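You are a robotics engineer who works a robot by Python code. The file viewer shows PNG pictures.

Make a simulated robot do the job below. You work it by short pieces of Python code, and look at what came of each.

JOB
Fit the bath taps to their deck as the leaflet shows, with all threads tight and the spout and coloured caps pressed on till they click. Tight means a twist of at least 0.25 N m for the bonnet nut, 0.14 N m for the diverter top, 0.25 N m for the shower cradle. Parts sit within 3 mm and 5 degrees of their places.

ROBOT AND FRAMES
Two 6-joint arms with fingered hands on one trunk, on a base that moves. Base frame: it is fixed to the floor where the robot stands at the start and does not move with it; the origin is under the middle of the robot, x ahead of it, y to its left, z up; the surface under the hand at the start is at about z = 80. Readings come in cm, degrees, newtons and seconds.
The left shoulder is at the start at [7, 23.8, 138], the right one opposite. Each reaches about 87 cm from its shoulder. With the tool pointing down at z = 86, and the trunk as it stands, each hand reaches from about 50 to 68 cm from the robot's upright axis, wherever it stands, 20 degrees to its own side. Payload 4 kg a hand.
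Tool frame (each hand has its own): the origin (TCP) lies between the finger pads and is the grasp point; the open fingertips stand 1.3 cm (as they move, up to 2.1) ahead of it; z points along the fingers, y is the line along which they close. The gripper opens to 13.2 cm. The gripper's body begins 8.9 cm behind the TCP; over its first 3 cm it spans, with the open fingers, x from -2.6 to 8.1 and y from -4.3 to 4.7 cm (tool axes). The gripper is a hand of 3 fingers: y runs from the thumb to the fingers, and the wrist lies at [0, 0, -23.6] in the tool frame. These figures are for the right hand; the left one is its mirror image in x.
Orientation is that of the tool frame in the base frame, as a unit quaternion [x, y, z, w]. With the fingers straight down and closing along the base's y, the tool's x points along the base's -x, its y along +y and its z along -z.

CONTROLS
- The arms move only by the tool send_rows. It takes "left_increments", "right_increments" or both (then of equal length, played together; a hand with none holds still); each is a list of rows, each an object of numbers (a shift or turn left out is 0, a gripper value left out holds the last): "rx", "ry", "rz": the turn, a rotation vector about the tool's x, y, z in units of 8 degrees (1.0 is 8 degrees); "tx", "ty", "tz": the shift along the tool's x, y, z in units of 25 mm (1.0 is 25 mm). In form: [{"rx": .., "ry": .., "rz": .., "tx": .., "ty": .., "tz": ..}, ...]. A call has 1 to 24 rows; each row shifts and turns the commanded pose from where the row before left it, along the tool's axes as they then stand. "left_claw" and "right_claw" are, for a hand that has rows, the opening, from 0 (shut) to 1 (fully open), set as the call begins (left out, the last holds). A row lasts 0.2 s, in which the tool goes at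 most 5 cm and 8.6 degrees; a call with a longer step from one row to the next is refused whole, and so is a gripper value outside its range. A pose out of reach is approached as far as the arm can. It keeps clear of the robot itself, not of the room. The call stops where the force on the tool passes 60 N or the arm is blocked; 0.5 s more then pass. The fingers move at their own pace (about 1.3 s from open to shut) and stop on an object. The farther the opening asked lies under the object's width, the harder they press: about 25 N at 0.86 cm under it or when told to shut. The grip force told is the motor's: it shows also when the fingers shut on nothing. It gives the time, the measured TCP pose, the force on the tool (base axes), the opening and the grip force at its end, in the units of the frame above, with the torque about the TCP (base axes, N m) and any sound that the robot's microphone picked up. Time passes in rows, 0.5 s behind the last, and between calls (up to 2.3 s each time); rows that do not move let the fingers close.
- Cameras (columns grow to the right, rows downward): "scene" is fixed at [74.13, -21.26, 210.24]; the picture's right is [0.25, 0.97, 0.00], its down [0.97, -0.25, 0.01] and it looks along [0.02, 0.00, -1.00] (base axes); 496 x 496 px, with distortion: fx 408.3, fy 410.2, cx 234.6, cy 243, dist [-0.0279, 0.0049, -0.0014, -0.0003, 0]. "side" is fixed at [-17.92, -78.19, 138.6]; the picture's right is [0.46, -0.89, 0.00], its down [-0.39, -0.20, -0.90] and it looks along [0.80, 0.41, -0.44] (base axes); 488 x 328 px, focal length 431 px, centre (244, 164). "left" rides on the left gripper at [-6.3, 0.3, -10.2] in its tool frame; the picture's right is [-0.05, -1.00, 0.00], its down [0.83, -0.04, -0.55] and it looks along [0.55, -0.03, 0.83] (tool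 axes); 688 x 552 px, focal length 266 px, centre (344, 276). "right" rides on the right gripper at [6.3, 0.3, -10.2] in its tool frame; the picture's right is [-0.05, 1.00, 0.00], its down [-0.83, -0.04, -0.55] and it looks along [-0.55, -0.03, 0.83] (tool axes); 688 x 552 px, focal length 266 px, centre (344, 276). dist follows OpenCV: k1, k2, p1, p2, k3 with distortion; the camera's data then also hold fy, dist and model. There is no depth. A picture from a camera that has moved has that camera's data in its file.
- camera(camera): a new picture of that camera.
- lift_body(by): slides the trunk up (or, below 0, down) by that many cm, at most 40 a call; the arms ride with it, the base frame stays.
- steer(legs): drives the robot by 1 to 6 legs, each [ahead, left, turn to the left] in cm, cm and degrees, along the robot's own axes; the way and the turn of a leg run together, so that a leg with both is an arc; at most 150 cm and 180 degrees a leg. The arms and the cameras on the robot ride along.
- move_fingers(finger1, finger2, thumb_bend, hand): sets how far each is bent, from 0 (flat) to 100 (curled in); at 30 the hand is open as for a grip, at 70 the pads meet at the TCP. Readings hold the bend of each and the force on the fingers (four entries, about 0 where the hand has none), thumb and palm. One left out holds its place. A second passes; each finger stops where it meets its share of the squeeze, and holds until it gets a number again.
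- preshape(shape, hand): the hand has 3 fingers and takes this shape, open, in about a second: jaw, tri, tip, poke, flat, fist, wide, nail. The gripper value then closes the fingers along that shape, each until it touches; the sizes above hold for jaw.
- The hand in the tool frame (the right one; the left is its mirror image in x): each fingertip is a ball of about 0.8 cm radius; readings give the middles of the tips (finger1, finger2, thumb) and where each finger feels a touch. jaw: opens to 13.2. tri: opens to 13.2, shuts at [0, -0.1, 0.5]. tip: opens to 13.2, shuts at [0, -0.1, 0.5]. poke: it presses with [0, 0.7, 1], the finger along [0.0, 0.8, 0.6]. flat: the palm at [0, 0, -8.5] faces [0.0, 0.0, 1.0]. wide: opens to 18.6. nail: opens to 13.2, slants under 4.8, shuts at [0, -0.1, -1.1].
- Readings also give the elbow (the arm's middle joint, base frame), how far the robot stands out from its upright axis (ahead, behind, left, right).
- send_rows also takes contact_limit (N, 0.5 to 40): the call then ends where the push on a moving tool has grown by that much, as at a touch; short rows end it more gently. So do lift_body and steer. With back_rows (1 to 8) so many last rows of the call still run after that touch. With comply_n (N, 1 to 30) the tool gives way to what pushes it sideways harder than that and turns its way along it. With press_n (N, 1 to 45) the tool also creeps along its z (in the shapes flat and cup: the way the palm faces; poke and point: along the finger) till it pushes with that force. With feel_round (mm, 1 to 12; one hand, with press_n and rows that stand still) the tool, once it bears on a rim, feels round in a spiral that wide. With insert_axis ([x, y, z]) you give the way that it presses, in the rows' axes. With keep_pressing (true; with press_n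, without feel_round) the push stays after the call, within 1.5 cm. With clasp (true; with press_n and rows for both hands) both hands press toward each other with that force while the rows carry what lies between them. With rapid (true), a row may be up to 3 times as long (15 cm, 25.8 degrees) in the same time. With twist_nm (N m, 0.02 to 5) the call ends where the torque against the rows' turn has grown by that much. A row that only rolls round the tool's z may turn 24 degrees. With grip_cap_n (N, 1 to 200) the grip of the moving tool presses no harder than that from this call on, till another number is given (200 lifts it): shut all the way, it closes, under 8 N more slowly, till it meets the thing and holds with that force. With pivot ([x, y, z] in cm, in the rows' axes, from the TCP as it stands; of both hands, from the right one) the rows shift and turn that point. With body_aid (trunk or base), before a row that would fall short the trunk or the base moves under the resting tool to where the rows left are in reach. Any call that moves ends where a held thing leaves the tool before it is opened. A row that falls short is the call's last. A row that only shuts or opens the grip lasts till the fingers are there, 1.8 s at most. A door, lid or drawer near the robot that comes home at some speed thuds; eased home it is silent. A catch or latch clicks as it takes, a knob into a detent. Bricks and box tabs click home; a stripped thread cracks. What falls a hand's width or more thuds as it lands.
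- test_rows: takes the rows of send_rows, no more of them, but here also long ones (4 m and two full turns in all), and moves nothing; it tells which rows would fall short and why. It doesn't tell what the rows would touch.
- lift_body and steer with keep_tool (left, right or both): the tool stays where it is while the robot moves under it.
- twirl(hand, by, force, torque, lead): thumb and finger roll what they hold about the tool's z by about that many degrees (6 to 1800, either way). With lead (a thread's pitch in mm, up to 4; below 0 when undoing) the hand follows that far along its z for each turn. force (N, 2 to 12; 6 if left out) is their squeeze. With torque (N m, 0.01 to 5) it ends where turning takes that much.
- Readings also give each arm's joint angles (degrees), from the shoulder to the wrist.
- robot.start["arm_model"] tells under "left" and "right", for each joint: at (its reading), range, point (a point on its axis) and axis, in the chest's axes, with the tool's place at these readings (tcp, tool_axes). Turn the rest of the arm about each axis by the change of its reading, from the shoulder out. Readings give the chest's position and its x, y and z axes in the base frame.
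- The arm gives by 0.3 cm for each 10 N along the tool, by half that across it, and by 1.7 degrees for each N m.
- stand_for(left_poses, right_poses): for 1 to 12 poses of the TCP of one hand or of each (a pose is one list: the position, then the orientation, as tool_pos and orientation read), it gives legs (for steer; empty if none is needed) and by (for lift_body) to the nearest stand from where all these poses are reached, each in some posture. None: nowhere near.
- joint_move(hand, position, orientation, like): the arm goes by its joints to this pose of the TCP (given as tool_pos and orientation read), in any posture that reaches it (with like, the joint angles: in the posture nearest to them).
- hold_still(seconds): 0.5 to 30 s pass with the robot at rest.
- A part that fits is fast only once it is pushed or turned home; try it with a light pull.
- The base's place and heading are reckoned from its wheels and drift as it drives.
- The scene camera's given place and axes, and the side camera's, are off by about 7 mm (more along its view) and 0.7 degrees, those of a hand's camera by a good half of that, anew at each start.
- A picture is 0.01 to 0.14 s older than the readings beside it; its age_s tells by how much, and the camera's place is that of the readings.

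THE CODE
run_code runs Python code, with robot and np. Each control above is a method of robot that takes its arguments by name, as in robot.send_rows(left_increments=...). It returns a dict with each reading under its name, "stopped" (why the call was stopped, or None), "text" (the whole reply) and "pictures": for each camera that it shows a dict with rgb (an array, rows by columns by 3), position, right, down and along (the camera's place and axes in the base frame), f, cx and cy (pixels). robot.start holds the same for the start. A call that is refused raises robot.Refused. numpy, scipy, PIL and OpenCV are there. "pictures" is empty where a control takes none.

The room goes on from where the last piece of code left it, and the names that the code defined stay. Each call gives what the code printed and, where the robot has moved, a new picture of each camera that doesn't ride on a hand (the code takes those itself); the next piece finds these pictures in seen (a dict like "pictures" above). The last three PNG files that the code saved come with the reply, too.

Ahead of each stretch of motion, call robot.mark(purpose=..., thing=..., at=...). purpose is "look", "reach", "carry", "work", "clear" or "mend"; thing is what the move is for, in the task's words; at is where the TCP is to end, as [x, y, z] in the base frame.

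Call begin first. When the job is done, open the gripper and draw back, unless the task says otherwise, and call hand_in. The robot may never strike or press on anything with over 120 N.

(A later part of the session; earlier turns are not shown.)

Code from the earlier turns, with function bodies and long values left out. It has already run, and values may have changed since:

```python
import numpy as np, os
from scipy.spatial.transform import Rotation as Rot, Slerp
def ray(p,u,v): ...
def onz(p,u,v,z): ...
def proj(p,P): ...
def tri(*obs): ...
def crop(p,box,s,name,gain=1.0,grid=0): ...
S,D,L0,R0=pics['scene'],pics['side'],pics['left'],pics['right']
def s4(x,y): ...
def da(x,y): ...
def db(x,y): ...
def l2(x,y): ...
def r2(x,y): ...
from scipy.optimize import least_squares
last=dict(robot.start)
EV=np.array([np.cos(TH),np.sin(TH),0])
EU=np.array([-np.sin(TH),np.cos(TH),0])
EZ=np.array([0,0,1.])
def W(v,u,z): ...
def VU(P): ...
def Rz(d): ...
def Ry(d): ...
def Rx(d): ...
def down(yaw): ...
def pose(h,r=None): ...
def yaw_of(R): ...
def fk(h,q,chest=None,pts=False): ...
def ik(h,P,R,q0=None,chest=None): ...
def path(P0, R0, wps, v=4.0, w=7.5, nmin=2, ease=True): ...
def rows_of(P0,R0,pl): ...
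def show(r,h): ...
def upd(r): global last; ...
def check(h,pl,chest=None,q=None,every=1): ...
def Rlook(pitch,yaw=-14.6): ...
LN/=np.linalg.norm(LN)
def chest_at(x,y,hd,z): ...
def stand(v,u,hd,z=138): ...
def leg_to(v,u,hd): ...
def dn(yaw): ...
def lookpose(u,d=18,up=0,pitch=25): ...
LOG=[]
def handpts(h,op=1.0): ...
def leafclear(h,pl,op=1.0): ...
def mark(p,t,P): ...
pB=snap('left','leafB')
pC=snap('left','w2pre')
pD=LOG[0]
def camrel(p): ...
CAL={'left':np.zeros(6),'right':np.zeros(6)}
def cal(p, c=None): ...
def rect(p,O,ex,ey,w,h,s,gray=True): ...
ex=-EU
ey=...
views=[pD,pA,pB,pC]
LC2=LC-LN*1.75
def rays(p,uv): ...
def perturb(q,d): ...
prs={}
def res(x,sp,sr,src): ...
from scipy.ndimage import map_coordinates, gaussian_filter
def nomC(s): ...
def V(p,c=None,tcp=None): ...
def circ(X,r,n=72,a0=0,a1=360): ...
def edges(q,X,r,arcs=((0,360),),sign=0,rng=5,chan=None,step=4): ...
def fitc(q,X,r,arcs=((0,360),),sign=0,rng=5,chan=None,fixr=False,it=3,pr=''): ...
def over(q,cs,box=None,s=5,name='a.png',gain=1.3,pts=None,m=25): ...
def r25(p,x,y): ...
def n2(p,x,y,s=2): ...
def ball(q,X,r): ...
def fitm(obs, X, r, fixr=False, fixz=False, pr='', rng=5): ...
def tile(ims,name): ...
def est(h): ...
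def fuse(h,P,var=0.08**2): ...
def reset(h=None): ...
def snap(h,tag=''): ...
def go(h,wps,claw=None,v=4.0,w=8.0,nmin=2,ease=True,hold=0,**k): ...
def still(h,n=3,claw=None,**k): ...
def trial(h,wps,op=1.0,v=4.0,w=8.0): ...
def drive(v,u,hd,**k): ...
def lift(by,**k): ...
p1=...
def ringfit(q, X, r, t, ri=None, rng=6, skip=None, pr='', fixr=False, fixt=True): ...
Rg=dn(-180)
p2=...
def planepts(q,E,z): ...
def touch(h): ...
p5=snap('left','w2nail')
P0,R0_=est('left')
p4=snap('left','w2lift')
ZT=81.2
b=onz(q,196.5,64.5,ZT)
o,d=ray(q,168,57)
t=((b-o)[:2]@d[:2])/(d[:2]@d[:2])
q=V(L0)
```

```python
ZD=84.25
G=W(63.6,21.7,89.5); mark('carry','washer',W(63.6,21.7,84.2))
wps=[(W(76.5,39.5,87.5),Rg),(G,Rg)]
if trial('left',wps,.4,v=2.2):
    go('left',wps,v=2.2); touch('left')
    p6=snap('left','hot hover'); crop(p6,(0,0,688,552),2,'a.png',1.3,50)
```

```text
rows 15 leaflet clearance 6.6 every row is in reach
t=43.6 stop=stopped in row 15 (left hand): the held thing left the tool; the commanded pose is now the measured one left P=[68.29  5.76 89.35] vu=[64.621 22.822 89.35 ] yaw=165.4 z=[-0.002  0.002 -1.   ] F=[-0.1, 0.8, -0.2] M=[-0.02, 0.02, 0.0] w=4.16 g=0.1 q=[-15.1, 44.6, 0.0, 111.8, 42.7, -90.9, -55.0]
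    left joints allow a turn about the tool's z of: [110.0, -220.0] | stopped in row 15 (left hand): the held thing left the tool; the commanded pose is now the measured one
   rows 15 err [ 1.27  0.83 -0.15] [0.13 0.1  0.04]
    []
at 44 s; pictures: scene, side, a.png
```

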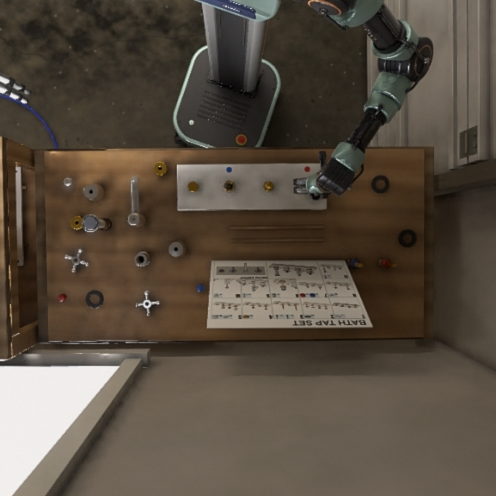

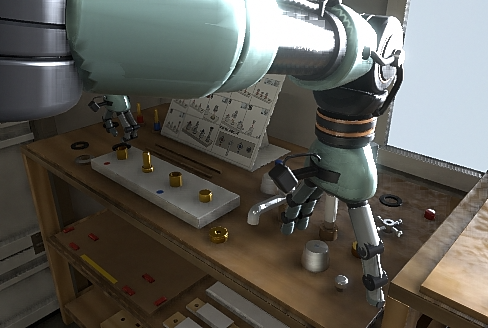

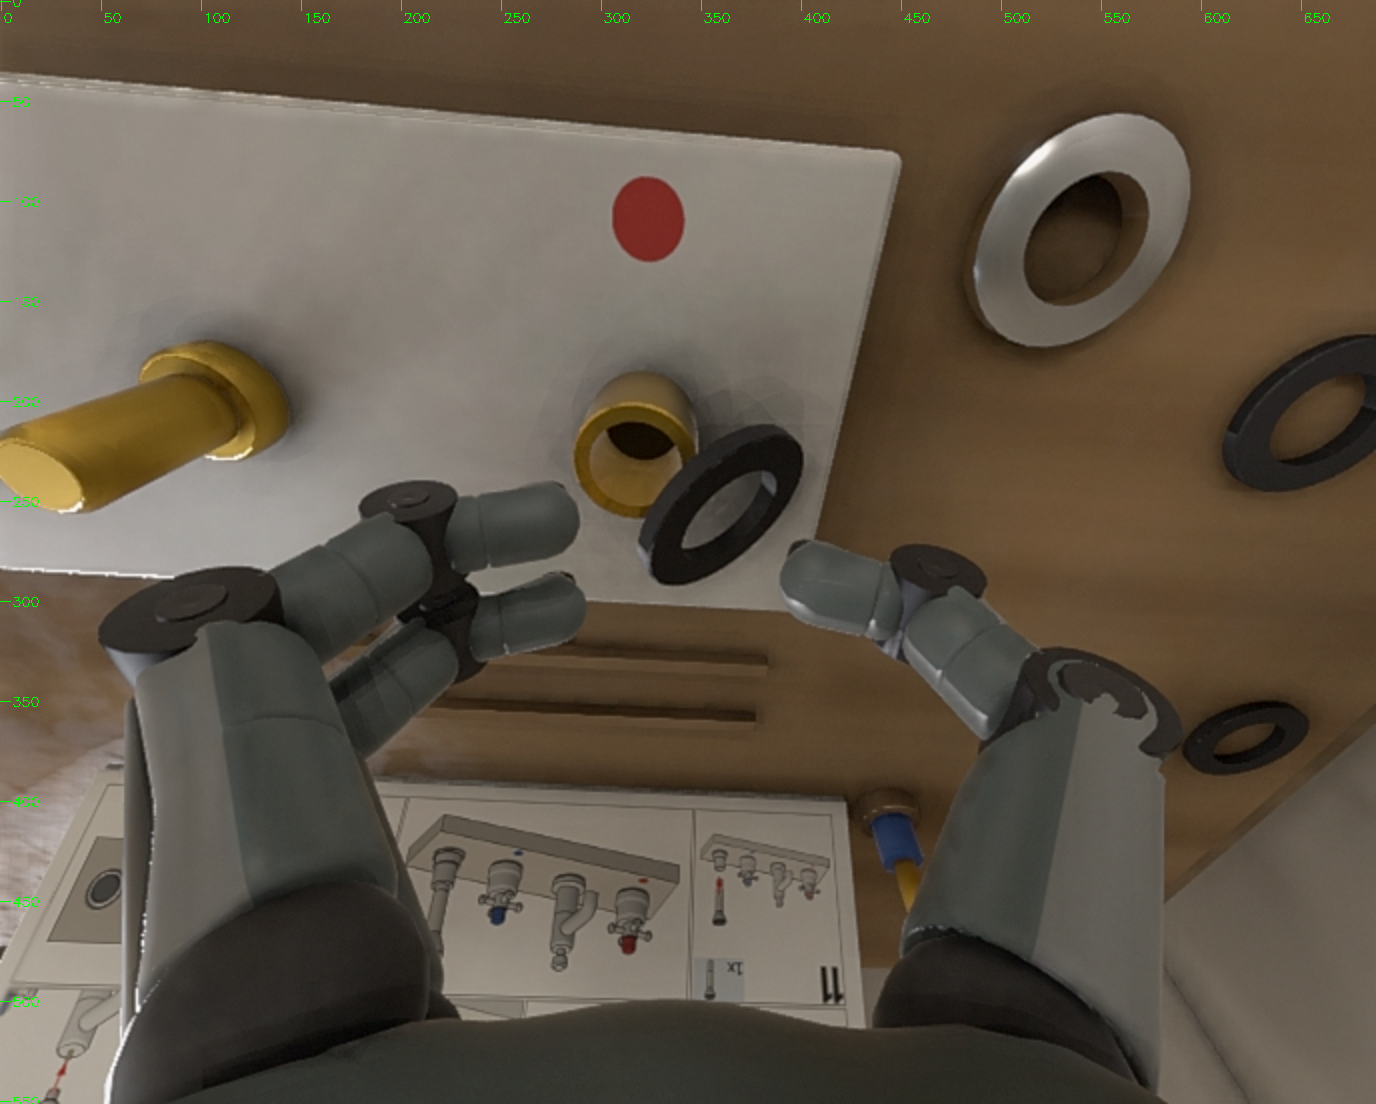

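```python
p7=snap('left','hot hover2'); print('change',np.abs(p7['rgb'].astype(int)-p6['rgb']).mean(),np.abs(p7['rgb'].astype(int)-p6['rgb'])[200:300,310:410].mean())
q=V(p7)
Xd,rd=fitm([(q,[(0,360)],0,[0,1,0])],onz(q,324,109,ZD),.8,fixz=True,pr='red dot')
Xh,rh=fitm([(q,[(110,250)],0,[0,0,1])],onz(q,321,213,ZD),1.55,fixz=True,pr='hot base')
for z in(86.8,87.0,87.2):
    Xt,rt=fitm([(q,[(-170,-20),(150,190)],0,[0,0,1])],onz(q,317,229,z),1.55,fixz=True,pr='hot top')
    Xi,ri=fitm([(q,[(-200,-10)],0,[0,0,1])],onz(q,317,229,z),1.15,fixz=True,pr='hot top inner',rng=3)
a=over(q,[circ(Xh,rh),circ(Xt,rt),circ(Xi,ri)],box=(270,170,420,305),s=8,name=None,gain=1.8)
sd=robot.camera(camera='side')['pictures']['side']
tile([a,crop(sd,(95,125,155,175),12,None,1.6,10)],'a.png')
```

```text
change 0.8080517638467588 0.7966333333333333
red dot vu [58.39 21.64 84.25] r 0.892 inl 90 / 90 rms 0.003
hot base vu [63.61 21.6  84.25] r 1.605 inl 33 / 34 rms 0.01
hot top vu [63.79 21.56 86.8 ] r 1.586 inl 47 / 47 rms 0.007
hot top inner vu [63.79 21.55 86.8 ] r 1.186 inl 46 / 46 rms 0.008
hot top vu [63.7  21.57 87.  ] r 1.561 inl 47 / 47 rms 0.007
hot top inner vu [63.7  21.56 87.  ] r 1.168 inl 46 / 46 rms 0.007
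hot top vu [63.61 21.59 87.2 ] r 1.537 inl 47 / 47 rms 0.007
hot top inner vu [63.61 21.58 87.2 ] r 1.15 inl 46 / 46 rms 0.007
at 44 s; pictures: a.png
```

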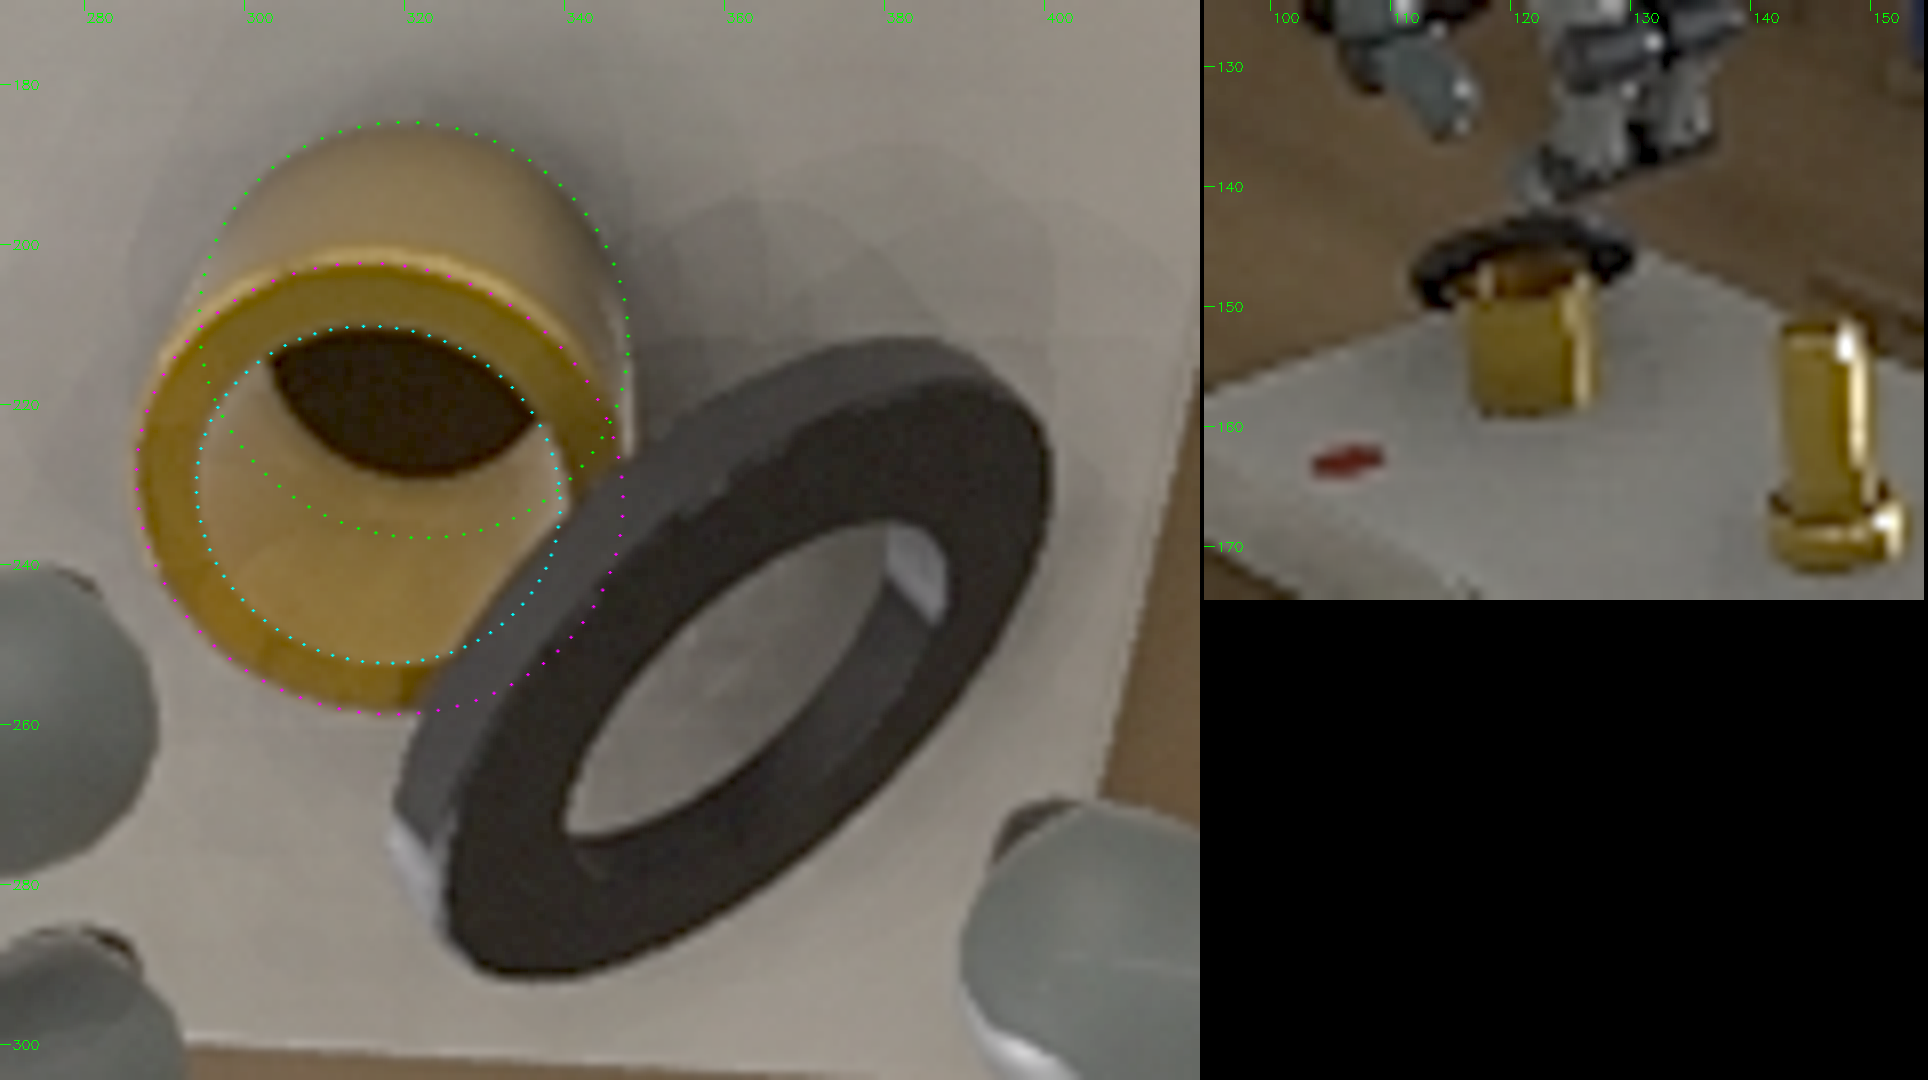

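```python
def ring3(X,n,r,m=90):
    n=n/np.linalg.norm(n); a=np.cross(n,EZ+1e-6*EV); a/=np.linalg.norm(a); b=np.cross(n,a); t=np.linspace(0,2*np.pi,m,endpoint=False)
    return X+r*(np.outer(np.cos(t),a)+np.outer(np.sin(t),b))
cv8=lambda L:np.array(L)/8-.5+[270,170]
PO=cv8([(445,900),(470,780),(540,655),(640,545),(770,445),(900,385),(980,378),(1040,420),(1052,480),(1020,590),(950,700),(850,810),(720,912),(600,970),(500,975)])
PI=cv8([(565,830),(600,740),(690,625),(800,545),(890,520),(940,545),(948,600)])
PB=cv8([(393,820),(420,712),(480,620),(570,515),(640,452),(760,375),(880,338)])
PIB=cv8([(640,828),(740,765),(830,670),(885,580)])
def dring(q,uv,X,n,r):
    n=n/np.linalg.norm(n); d=rays(q,uv); Q=q['position']+d*(((X-q['position'])@n)/(d@n))[:,None]; return np.linalg.norm(Q-X,axis=1)-r
def f(x):
    X=x[:3]; n=np.array([x[3],x[4],1.]); nn=n/np.linalg.norm(n)
    return np.r_[dring(q,PO,X,n,2.77),dring(q,PI,X,n,x[5]),dring(q,PB,X-nn*x[6],n,2.77),dring(q,PIB,X-nn*x[6],n,x[5])]
n0=W(.5,.5,1); s=least_squares(f,np.r_[W(65.3,23.6,86.3),n0[:2],1.68,.5]); x=s.x
Xl=x[:3]; nl=np.array([x[3],x[4],1.]); nl/=np.linalg.norm(nl)
print(VU(Xl),VU(nl),'tilt',np.degrees(np.arccos(nl[2])),'az',np.degrees(np.arctan2(nl@EU,nl@EV)),x[5:],np.abs(s.fun).max())
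print('lowest',ring3(Xl-nl*x[6],nl,2.77)[:,2].min(),'highest',ring3(Xl,nl,2.77)[:,2].max())
rim=circ(W(63.61,21.59,87.2),1.55); print('rim to underside',((rim-(Xl-nl*x[6]))@nl).max())
over(q,[ring3(Xl,nl,2.77),ring3(Xl,nl,x[5]),ring3(Xl-nl*x[6],nl,2.77)],box=(270,170,420,305),s=6,gain=1.8)
```

```text
[65.325 24.232 86.492] [0.304 0.618 0.725] tilt 43.52662158998748 az 63.76419482717429 [1.699 0.511] 0.13096860446477843
lowest 84.21528303860927 highest 88.39883498992644
rim to underside -0.06323644524990252
at 44 s; pictures: a.png
```

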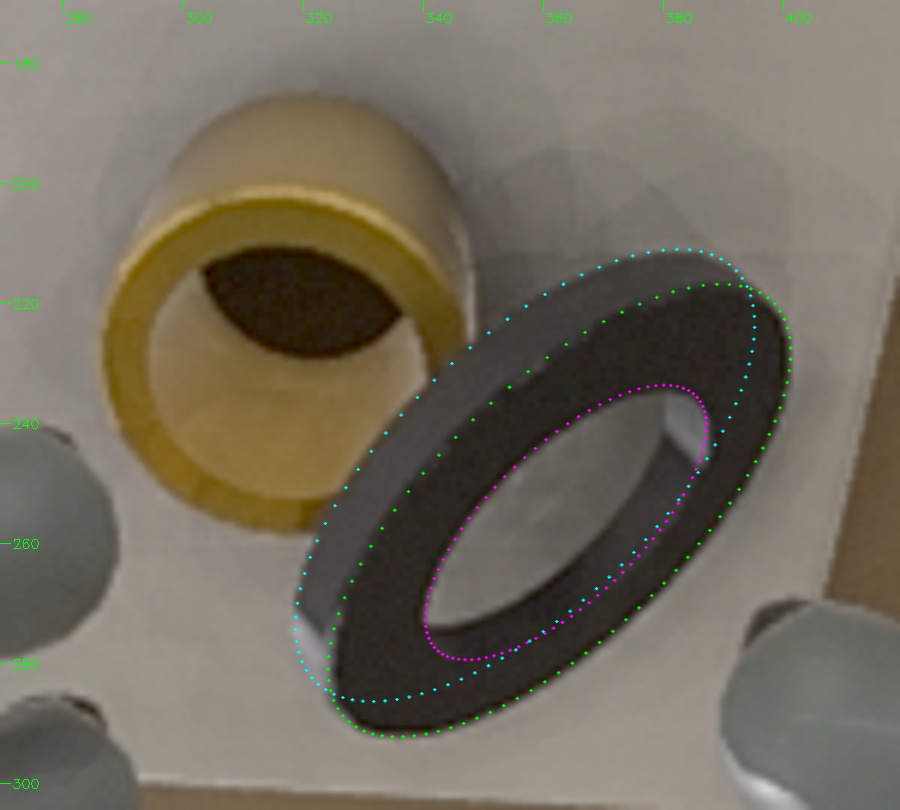

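```python
HOT=W(63.61,21.59,87.2)
Xm=Xl-nl*.25
def frame(z,yhint):
    z=z/np.linalg.norm(z); y=yhint-z*(yhint@z); y/=np.linalg.norm(y); return Rot.from_matrix(np.array([np.cross(y,z),y,z]).T)
yh=np.cross(nl,EZ); yh/=np.linalg.norm(yh); print(VU(yh))
Rt=frame(-nl,yh); Gt=Xm-Rt.apply([0,0,.55])
for zc in(138,144,149):
    ch=(np.array(last['chest position'])*[1,1,0]+EZ*zc,np.array(last['chest axes']).T)
    for P,R in((Gt+nl*4,Rt),(Gt,Rt),(HOT+EZ*2,dn(-116))):
        q_,e=ik('left',P,R,None,ch); print(zc,q_.round(0),round(e,2),VU(fk('left',q_,ch,True)[2][3]).round(0))
trial('left',[(Gt+nl*4.5,Rt),(Gt,Rt)],.5)
```

```text
[ 0.897 -0.442  0.   ]
138 [  1.  49.   0.  64.  90. -96. -30.] 0.0 [ 44.  39. 117.]
138 [ -0.  45.   0.  65.  86. -93. -30.] 0.0 [ 43.  38. 115.]
138 [-15.  40.   0. 113.  39. -93.   8.] 0.0 [ 36.  38. 114.]
144 [  9.  41.   0.  48.  79. -95. -41.] 0.0 [ 46.  35. 121.]
144 [  8.  38.   0.  47.  77. -92. -41.] 0.0 [ 46.  33. 119.]
144 [-14.  32.   0. 103.  31. -88.   1.] 0.0 [ 35.  34. 117.]
149 [ 25.  36.   0.  17.  67. -91. -58.] 0.0 [ 52.  30. 127.]
149 [ 28.  32.   0.  11.  65. -86. -61.] 0.18 [ 53.  28. 126.]
149 [-12.  26.   0.  94.  26. -81.  -4.] 0.0 [ 35.  32. 120.]
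rows 12 leaflet clearance 14.8 every row is in reach
at 44 s; pictures: scene, side
```

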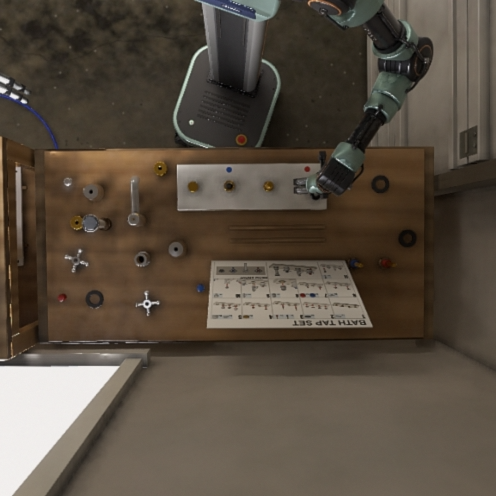

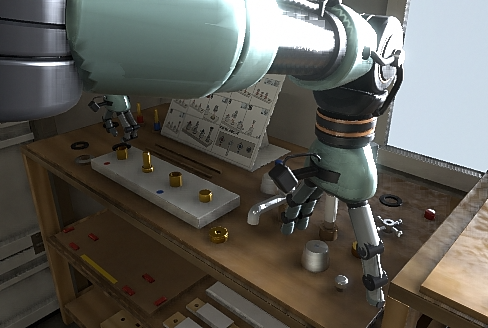

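```python
mark('mend','washer',Gt)
r=upd(robot.preshape(shape='jaw',hand='left'))
P0,R0_=est('left'); Rmid=Slerp([0,1],Rot.concatenate([R0_,Rt]))(.35)
go('left',[(W(65.6,24.6,92),Rmid),(Gt+nl*3.5,Rt)],claw=6.8/13.2,v=2,grip_cap_n=12); print(last['left_fingertips'])
p8=snap('left','lean pre')
over(V(p8),[ring3(Xl,nl,2.77),ring3(Xl,nl,1.7),circ(HOT,1.55)],box=(200,150,490,360),s=4.5,gain=1.6)
```

```text
t=47.2 stop=None left P=[71.14  8.72 89.27] vu=[66.631 26.406 89.27 ] yaw=-131.0 z=[-0.453 -0.524 -0.722] F=[-0.6, -0.2, -0.2] M=[0.01, -0.02, 0.0] w=6.83 g=0.0 q=[0.3, 49.3, 0.0, 64.7, 90.7, -95.3, -30.2]
    left joints allow a turn about the tool's z of: [140.0, -200.0]
   rows 11 err [ 0.1  -0.21  0.02] [-0.33  0.04 -0.18]
[[-1.2, 4.21, 0.51], [1.15, 4.2, 0.5], [-0.03, -4.42, 0.4]]
at 47 s; pictures: scene, side, a.png
```

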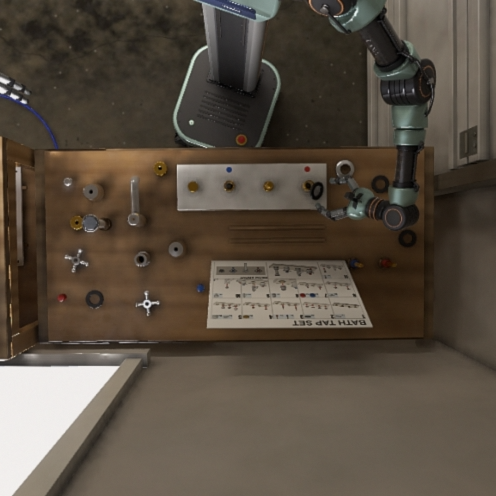

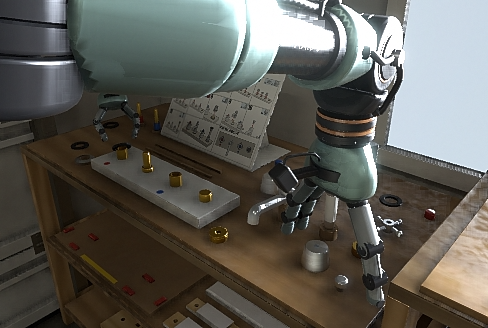

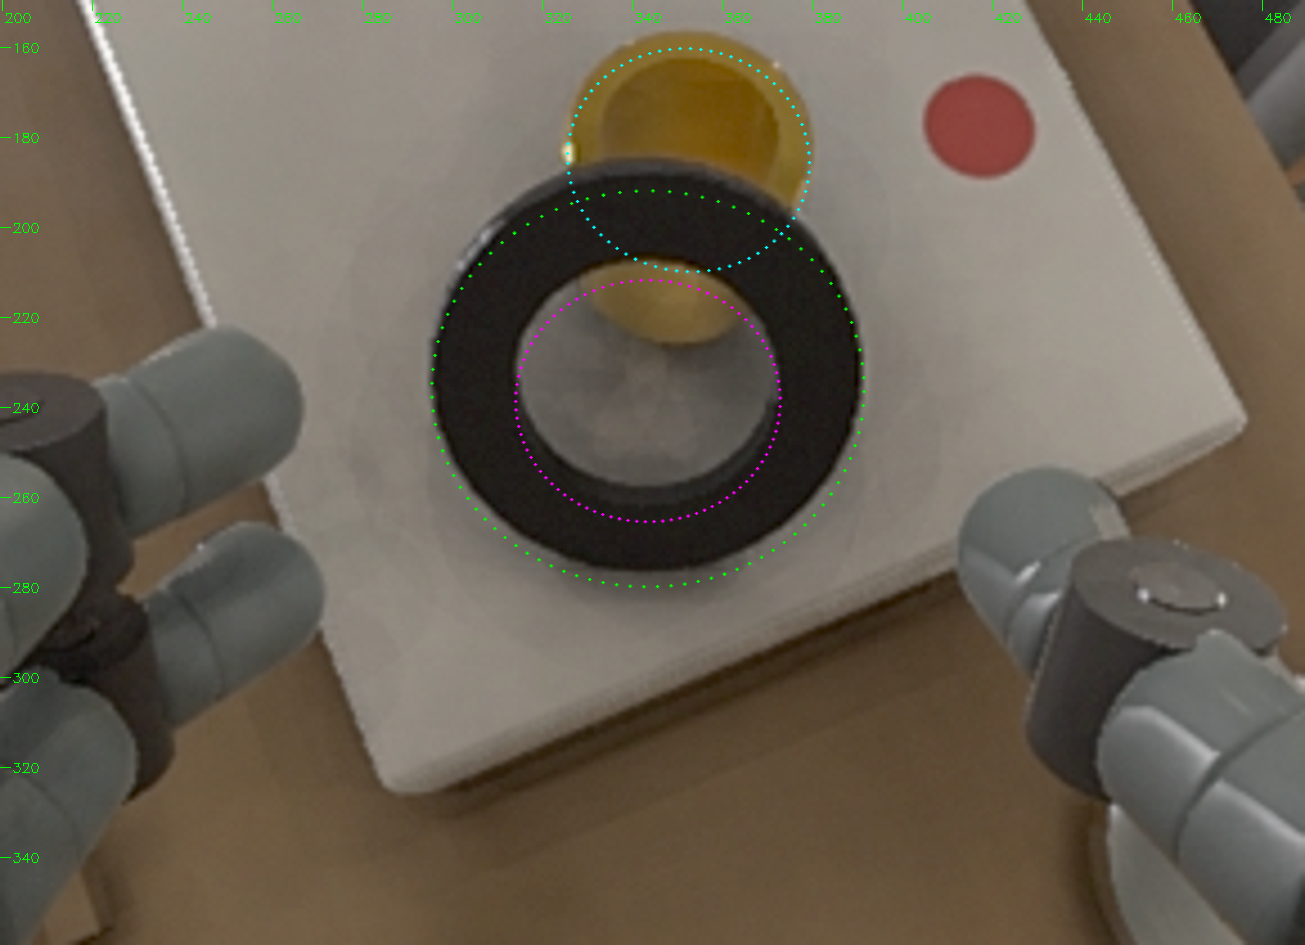

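```python
OBS=[]  # (picture, landmark, dz, edges)
LM={}
def addobs(p,name,X,r,arcs,sign=0,chan=None,dz=0,rng=6):
    q=V(p); Xf,rf,E=fitc(q,np.array(X)+EZ*dz,r,arcs,sign,rng,chan,pr=f"{p.get('tag','')} {name}")
    OBS.append((p,name,dz,E)); LM.setdefault(name,np.r_[X,r]); return Xf,rf
def addring(p,name,X,skip=None,r=2.77,t=.5):
    q=V(p); X,r=ringfit(q,X,r,t,skip=skip,pr=f"{p.get('tag','')} {name}"); d=VU(X-q['position']); a=np.degrees(np.arctan2(d[1],d[0]))
    arcs=lambda a0,a1:[(x,x+12) for x in np.arange(a0,a1-1,12) if not(skip and any(abs((x+6-c+180)%360-180)<w_ for c,w_ in skip))]
    for dz,A in((0,arcs(a-84,a+84)),(-t,arcs(a+96,a+264))):
        E=edges(q,X+EZ*dz,r,A,1,2)
        if len(E): OBS.append((p,name,dz,E))
    LM.setdefault(name,np.r_[X,r])
addobs(p7,'red',Xd,.89,[(0,360)],0,[0,1,0]); addobs(p8,'red',Xd,.89,[(0,360)],0,[0,1,0],rng=7)
addobs(p7,'hotin',HOT,1.15,[(-200,-10)],0,[0,0,1],rng=3); addobs(p8,'hotin',HOT+W(-.08,-.16,0),1.15,[(160,330)],0,[1,1,1],rng=3)
W3=onz(V(pC),556,236,81.66)
addring(pC,'w3',W3); addring(p1,'w3',W3); addring(p7,'w3',W3)
byt={p['tag']:p for p in LOG}
addring(byt['w2jaw'],'w2b',W(79.22,42.92,81.66)); addring(p2,'w2b',W(79.22,42.92,81.66)); addring(p1,'w2b',W(79.22,42.92,81.66),skip=[(-10,45)])
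addring(pC,'w2a',W(80.3,37.66,81.66)); addring(pD,'w2a',W(80.3,37.66,81.66)); addring(pB,'w2a',W(80.3,37.66,81.66))
def BA(h,OBS,leaf=True,sp=.06,sr=.08,prior=None,verbose=True):
    ps=[]; 
    for p in ([*views] if leaf else [])+[o[0] for o in OBS]:
        if not any(p is x for x in ps): ps.append(p)
    ix=lambda p:[i for i,x in enumerate(ps) if x is p][0]
    names=sorted({o[1] for o in OBS}); n0=9+4*len(names)
    def f(x):
        vs=[perturb(V(p,x[:6]),x[n0+6*k:n0+6*k+6]) for k,p in enumerate(ps)]; out=[]
        if leaf:
            n=LN+x[7]*ex+x[8]*ey; O=LC2+x[6]*LN
            for (i,j),m in prs.items():
                m=np.array(m); d=rays(vs[i],m[:,:2]); X=vs[i]['position']+d*(((O-vs[i]['position'])@n)/(d@n))[:,None]
                out.append(((proj(vs[j],X)-m[:,2:])/0.8).ravel())
        else: out.append(x[6:9])
        for p,nm,dz,E in OBS:
            l=x[9+4*names.index(nm):][:4]; q=vs[ix(p)]; Q=planepts(q,E,l[2]+dz)
            out.append((np.linalg.norm(Q[:,:2]-l[:2],axis=1)-l[3])*266/np.linalg.norm(l[:3]-q['position'])/1.0)
        out.append(x[:3]/.3); out.append(x[3:6]/.4); dd=x[n0:].reshape(-1,6); out+=[dd[:,:3].ravel()/sp,dd[:,3:].ravel()/sr]
        if prior: out.append(np.array(prior(x[:6],{nm:x[9+4*i:13+4*i] for i,nm in enumerate(names)})))
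        return np.concatenate(out)
    x0=np.r_[CAL[h],0,0,0,np.concatenate([LM[n] for n in names]),np.zeros(6*len(ps))]
    s=least_squares(f,x0,loss='soft_l1',max_nfev=40); sd=np.sqrt(np.diag(np.linalg.pinv(s.jac.T@s.jac)))
    print('cost',round(s.cost,1),'cal',s.x[:6],'sd',sd[:6])
    out={}
    for i,nm in enumerate(names): l=s.x[9+4*i:13+4*i]; out[nm]=l; print(nm,VU(l[:3]).round(2),round(l[3],3),'sd',sd[9+4*i:13+4*i].round(2))
    if verbose:
        for k,p in enumerate(ps): d=s.x[n0+6*k:n0+6*k+6]; print(p.get('tag'),VU(d[:3]).round(2),d[3:].round(2))
    return s.x[:6],out
c,lm=BA('left',OBS)
```

```text
hot hover2 red vu [58.39 21.64 84.25] r 0.892 inl 90 / 90 rms 0.003
lean pre red vu [58.28 21.43 84.25] r 0.887 inl 90 / 90 rms 0.004
hot hover2 hotin vu [63.61 21.58 87.2 ] r 1.15 inl 46 / 46 rms 0.007
lean pre hotin vu [63.49 21.35 87.2 ] r 1.154 inl 42 / 42 rms 0.007
w2pre w3 vu [80.26 53.79 81.66] r 2.774 inl 84 / 84 rms 0.01
w2low w3 vu [80.09 53.74 81.66] r 2.771 inl 58 / 58 rms 0.01
hot hover2 w3 vu [80.06 53.72 81.66] r 2.778 inl 81 / 84 rms 0.019
w2jaw w2b vu [79.28 42.86 81.66] r 2.776 inl 76 / 79 rms 0.017
w2touch w2b vu [79.25 42.91 81.66] r 2.782 inl 82 / 83 rms 0.012
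w2low w2b vu [79.2  42.88 81.66] r 2.767 inl 60 / 63 rms 0.012
w2pre w2a vu [80.37 37.67 81.66] r 2.794 inl 84 / 84 rms 0.015
 w2a vu [80.16 37.92 81.66] r 2.786 inl 63 / 63 rms 0.016
leafB w2a vu [80.18 37.71 81.66] r 2.778 inl 28 / 28 rms 0.005
cost 70.9 cal [-0.288 -0.073 -0.189  0.551  0.254 -0.319] sd [0.05  0.061 0.122 0.065 0.082 0.094]
hotin [63.58 21.58 87.49] 1.134 sd [0.07 0.09 0.14 0.02]
red [58.43 21.64 84.54] 0.88 sd [0.07 0.09 0.16 0.01]
w2a [80.27 37.65 81.84] 2.783 sd [0.07 0.08 0.15 0.01]
w2b [79.31 42.89 81.73] 2.787 sd [0.11 0.07 0.2  0.04]
w3 [80.24 53.88 81.68] 2.797 sd [0.14 0.14 0.17 0.02]
 [ 0.02 -0.   -0.11] [-0.03 -0.02 -0.02]
leafA [-0.02 -0.02  0.17] [-0.01  0.11  0.05]
leafB [ 0.02  0.03 -0.02] [-0.06 -0.06 -0.1 ]
w2pre [-0.1  -0.03  0.01] [ 0.04 -0.    0.03]
hot hover2 [ 0.01 -0.01  0.  ] [-0.   -0.    0.01]
lean pre [-0.02  0.03  0.01] [ 0.01  0.01 -0.01]
w2low [ 0.04 -0.01  0.02] [-0.   -0.01 -0.02]
w2jaw [-0.02  0.03 -0.  ] [0.01 0.   0.01]
w2touch [ 0.02 -0.01 -0.02] [-0.01 -0.01 -0.  ]
at 47 s; pictures: none, as the robot has not moved
```

```python
pri=lambda c,l:[(l['w2b'][2]-81.68)/.06,(l['w2a'][2]-l['w2b'][2])/.02,(l['w3'][2]-l['w2b'][2])/.02]
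c,lm=BA('left',OBS,prior=pri,verbose=False); CAL['left']=c
ZD=lm['red'][2]; HOT=lm['hotin'][:3].copy()
# refit leaning washer from both views
q7,q8=V(p7),V(p8)
def edges3(q,ringf,sign,rng,sel):
    A=proj(q,ringf(1.0)); B=proj(q,ringf(1.02)); Tg=np.roll(A,-1,0)-np.roll(A,1,0); N=np.stack([Tg[:,1],-Tg[:,0]],1); N/=np.linalg.norm(N,axis=1)[:,None]; N*=np.sign(((B-A)*N).sum(1))[:,None]
    im=gaussian_filter(q['rgb'].astype(float).mean(2),.6); t=np.arange(-rng,rng+.01,.25); out=[]
    for a,nn in zip(A,N):
        if not sel(a,nn): continue
        pts=a+np.outer(t,nn); g=np.gradient(map_coordinates(im,[pts[:,1],pts[:,0]],order=1))*sign; k=g.argmax()
        if 0<k<len(t)-1: out.append(a+nn*t[k])
    return np.array(out)
Xs=Xl+EZ*.2
Eo=edges3(q8,lambda s:ring3(Xs,nl,2.77*s),1,5,lambda a,n:n[1]>-.1)
Ei=edges3(q8,lambda s:ring3(Xs,nl,1.7*s),-1,5,lambda a,n:n[1]<-.3)
def f(x):
    X=x[:3]; n=np.array([x[3],x[4],1.]); nn=n/np.linalg.norm(n)
    return np.r_[dring(q7,PO,X,n,2.78),dring(q7,PI,X,n,1.7),dring(q7,PB,X-nn*.5,n,2.78),dring(q7,PIB,X-nn*.5,n,1.7),dring(q8,Eo,X,n,2.78),dring(q8,Ei,X,n,1.7)]
s=least_squares(f,np.r_[Xs,nl[:2]/nl[2]],loss='soft_l1',f_scale=.03); Xl=s.x[:3]; nl=np.array([s.x[3],s.x[4],1.]); nl/=np.linalg.norm(nl)
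print(VU(Xl),VU(nl),np.degrees(np.arccos(nl[2])),np.abs(s.fun).mean(),'lowest',ring3(Xl-nl*.5,nl,2.78)[:,2].min())
yh=np.cross(nl,EZ); yh/=np.linalg.norm(yh); Rt=frame(-nl,yh); Gt=Xl-nl*.25-Rt.apply([0,0,.5])
print('lower finger clearance',(Gt+Rt.apply([1.2,3.3,.5]))[2]-.9-ZD)
mark('mend','washer',Gt)
go('left',[(Gt,Rt)],v=1.2,contact_limit=3); touch('left')
p9=snap('left','lean in')
over(V(p9),[ring3(Xl,nl,2.78),ring3(Xl,nl,1.7)],box=(200,150,490,360),s=4,gain=1.6)
```

```text
cost 71.7 cal [-0.307 -0.082 -0.121  0.55   0.275 -0.333] sd [0.051 0.063 0.074 0.065 0.082 0.096]
hotin [63.55 21.59 87.51] 1.128 sd [0.06 0.09 0.13 0.02]
red [58.42 21.65 84.57] 0.875 sd [0.08 0.09 0.16 0.01]
w2a [80.27 37.68 81.7 ] 2.789 sd [0.07 0.08 0.06 0.01]
w2b [79.27 42.9  81.7 ] 2.781 sd [0.07 0.07 0.06 0.02]
w3 [80.17 53.8  81.69] 2.782 sd [0.1  0.1  0.06 0.01]
[65.296 24.141 86.762] [0.308 0.628 0.715] 44.382791817861786 0.03836960528470953 lowest 84.46147494127467
lower finger clearance 0.2703619697414723
t=49.1 stop=None left P=[69.23  7.33 87.03] vu=[65.134 24.578 87.03 ] yaw=-130.6 z=[-0.453 -0.527 -0.719] F=[-0.4, -0.9, 0.7] M=[0.03, -0.02, 0.0] w=6.83 g=0.1 q=[-1.6, 46.3, 0.0, 66.2, 88.8, -92.9, -29.4]
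    left joints allow a turn about the tool's z of: [140.0, -200.0]
   rows 4 err [-0.16  0.33  0.09] [ 0.33 -0.14  0.16]
    []
at 49 s; pictures: scene, side, a.png
```

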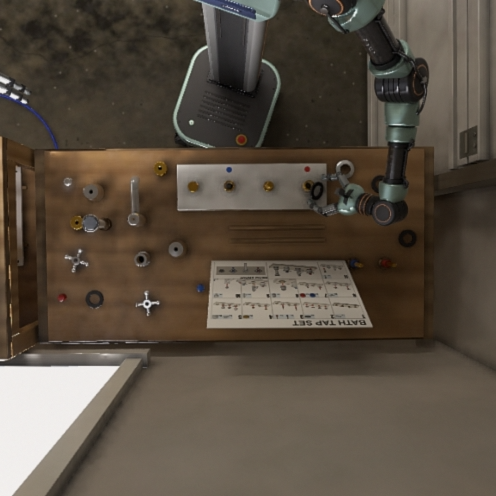

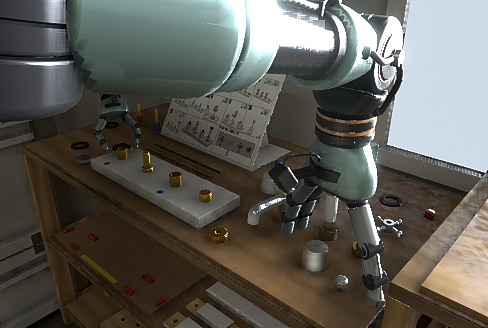

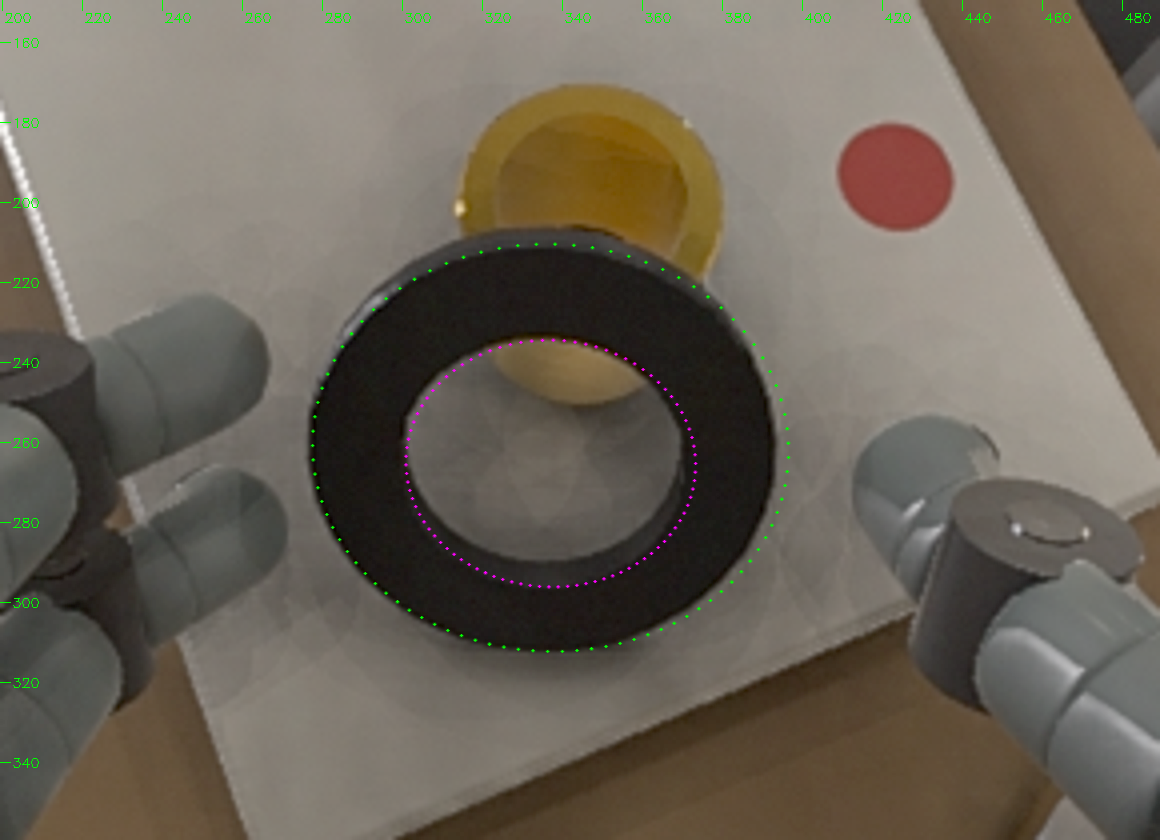

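```python
def ring_in_tool(p,X0,n0=np.array([0,0,-1.]),r=2.78,ri=1.7,t=.5,free=False,rng=5,draw=None,sidelim=.9):
    # pose of a dark ring in the tool frame from one picture (top face centre, normal)
    q=V(p,tcp=(np.zeros(3),Rot.identity())); X=np.array(X0,float); n=n0/np.linalg.norm(n0)
    def rg(X,n,r,m=90):
        a=np.cross(n,[0,1,0]); a/=np.linalg.norm(a); b=np.cross(n,a); tt=np.linspace(0,2*np.pi,m,endpoint=False); return X+r*(np.outer(np.cos(tt),a)+np.outer(np.sin(tt),b))
    for k in range(3):
        g=rng if k==0 else 2.5
        A=edges3(q,lambda s:rg(X,n,r*s),1,g,lambda a,nn:nn[1]>.1 and abs(nn[0])<sidelim)
        B=edges3(q,lambda s:rg(X-n*t,n,r*s),1,g,lambda a,nn:nn[1]<-.1 and abs(nn[0])<sidelim)
        C=edges3(q,lambda s:rg(X,n,ri*s),-1,g,lambda a,nn:nn[1]<-.1)
        Dd=edges3(q,lambda s:rg(X-n*t,n,ri*s),-1,g,lambda a,nn:nn[1]>.1)
        def f(x):
            nn=np.array([x[3],x[4],-1.]) if free else n; nn=nn/np.linalg.norm(nn)
            return np.r_[dring(q,A,x[:3],nn,r),dring(q,B,x[:3]-nn*t,nn,r),dring(q,C,x[:3],nn,ri),dring(q,Dd,x[:3]-nn*t,nn,ri)]
        s=least_squares(f,np.r_[X,n[:2]/-n[2]],loss='cauchy',f_scale=.02); X=s.x[:3]
        if free: n=np.array([s.x[3],s.x[4],-1.]); n/=np.linalg.norm(n)
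    print('ring in tool',X.round(2),n.round(3),'inl',(np.abs(s.fun)<.05).mean().round(2))
    if draw: over(q,[rg(X,n,r),rg(X,n,ri),rg(X-n*t,n,r)],s=5,name=draw,gain=1.6,m=45)
    return X,n
Xt_,nt_=ring_in_tool(p9,[0,.3,.4],free=True)
P0,R0_=est('left'); G=P0+R0_.apply(Xt_-np.array([0,0,.2]))
print('move',R0_.inv().apply(G-P0))
if np.linalg.norm(G-P0)<.6:
    go('left',[(G,R0_)],v=.3,contact_limit=3)
    still('left',3,claw=4.2/13.2,grip_cap_n=10); touch('left')
    p10=snap('left','lean grip'); Xt_,nt_=ring_in_tool(p10,[0,0,.2],free=True,draw='a.png')
```

```text
ring in tool [-0.    0.22  0.46] [-0.002  0.004 -1.   ] inl 0.92
move [-0.004  0.221  0.262]
t=50.0 stop=None left P=[69.44  6.98 86.83] vu=[65.426 24.293 86.83 ] yaw=-130.5 z=[-0.452 -0.527 -0.72 ] F=[0.8, 0.0, 1.0] M=[0.01, 0.0, 0.01] w=6.83 g=0.0 q=[-1.0, 45.8, 0.0, 65.8, 88.2, -93.1, -29.3]
    left joints allow a turn about the tool's z of: [140.0, -200.0]
   rows 3 err [0.02 0.11 0.04] [ 0.04 -0.1   0.02]
t=51.1 stop=None left P=[69.44  6.98 86.84] vu=[65.426 24.293 86.84 ] yaw=-130.6 z=[-0.454 -0.526 -0.719] F=[0.3, 0.0, -0.5] M=[0.02, 0.02, -0.01] w=4.78 g=9.8 q=[-1.1, 45.8, 0.0, 65.8, 88.2, -93.0, -29.3]
    left joints allow a turn about the tool's z of: [140.0, -200.0]
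   tips [[-1.19, 3.21, 0.49], [1.08, 3.08, 0.48], [0.02, -3.3, 0.37]] ff [4.6, 4.2, 0.1, 0.0, 8.9, 0.0]
    ['left_touch: [[-1.07, 2.57, 0.5], [0.92, 2.62, 0.5], [-0.1, -2.6, 0.34]]']
ring in tool [-0.    0.02  0.22] [ 0.     0.014 -1.   ] inl 0.9
at 51 s; pictures: scene, side, a.png
```

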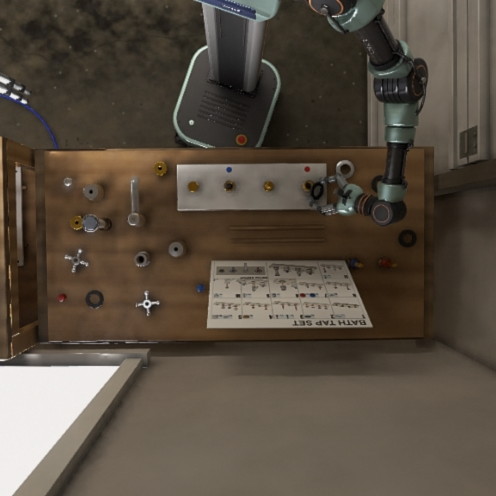

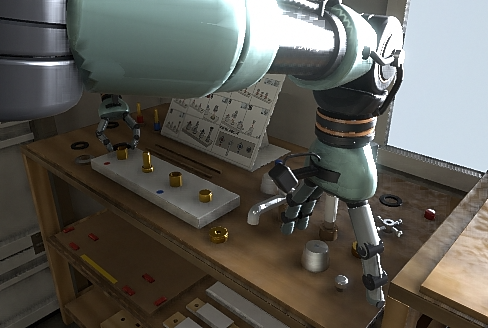

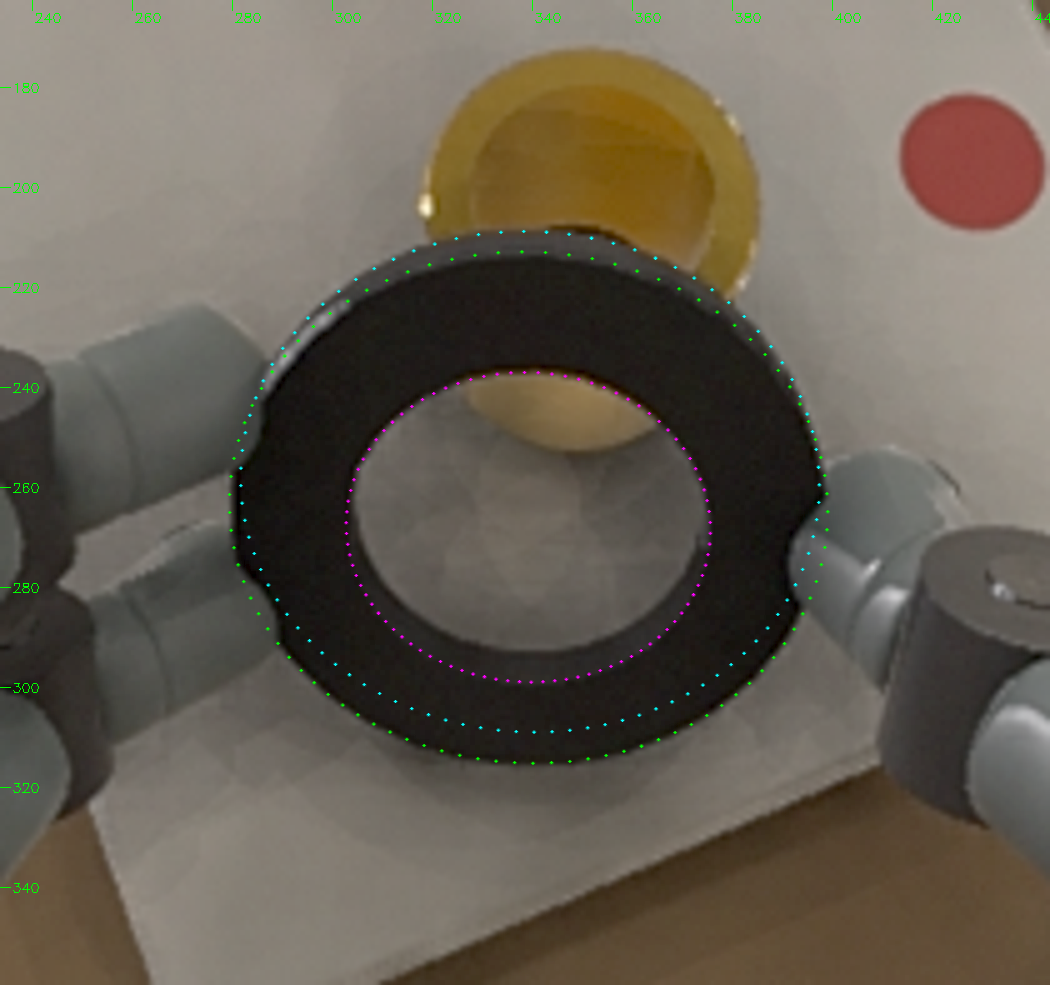

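```python
P0,R0_=est('left'); Rp=dn(-116)
G=HOT+EZ*1.3-Rp.apply(Xt_)
mark('carry','washer',G-EZ*3.3)
go('left',[(P0+EZ*2.2+nl*.3,Slerp([0,1],Rot.concatenate([R0_,Rp]))(.3)),(G+EZ*.4,Rp)],v=1.5); touch('left')
p11=snap('left','hot hover3'); q=V(p11)
Xt_,nt_=ring_in_tool(p11,Xt_,free=True)
Xd2,_=fitm([(q,[(0,360)],0,[0,1,0])],lm['red'][:3],.875,fixz=True,pr='red dot')
P,R=est('left'); Xr=P+R.apply(Xt_); print('ring',VU(Xr),'post',VU(HOT))
over(q,[circ(HOT,1.13),circ(HOT,1.55),circ(HOT*[1,1,0]+EZ*ZD,1.58)],box=(240,160,440,340),s=6,gain=1.6)
```

```text
t=53.1 stop=None left P=[66.74  4.88 89.38] vu=[63.344 21.579 89.38 ] yaw=-130.6 z=[ 0.001 -0.002 -1.   ] F=[1.3, -0.7, -0.4] M=[0.01, 0.0, 0.02] w=4.79 g=9.9 q=[-16.2, 42.4, 0.0, 114.2, 40.4, -91.7, 10.0]
    left joints allow a turn about the tool's z of: [180.0, -160.0]
   rows 7 err [-0.18  0.02 -0.04] [-0.1  -0.05  0.02]
    ['left_touch: [[-1.05, 2.61, 0.52], [0.88, 2.58, 0.45], [-0.1, -2.69, 0.37]]']
ring in tool [ 0.02 -0.02  0.35] [-0.043  0.007 -0.999] inl 0.85
red dot vu [58.4  21.53 84.57] r 0.877 inl 90 / 90 rms 0.004
ring [63.452 21.598 89.005] post [63.547 21.594 87.507]
at 53 s; pictures: scene, side, a.png
```

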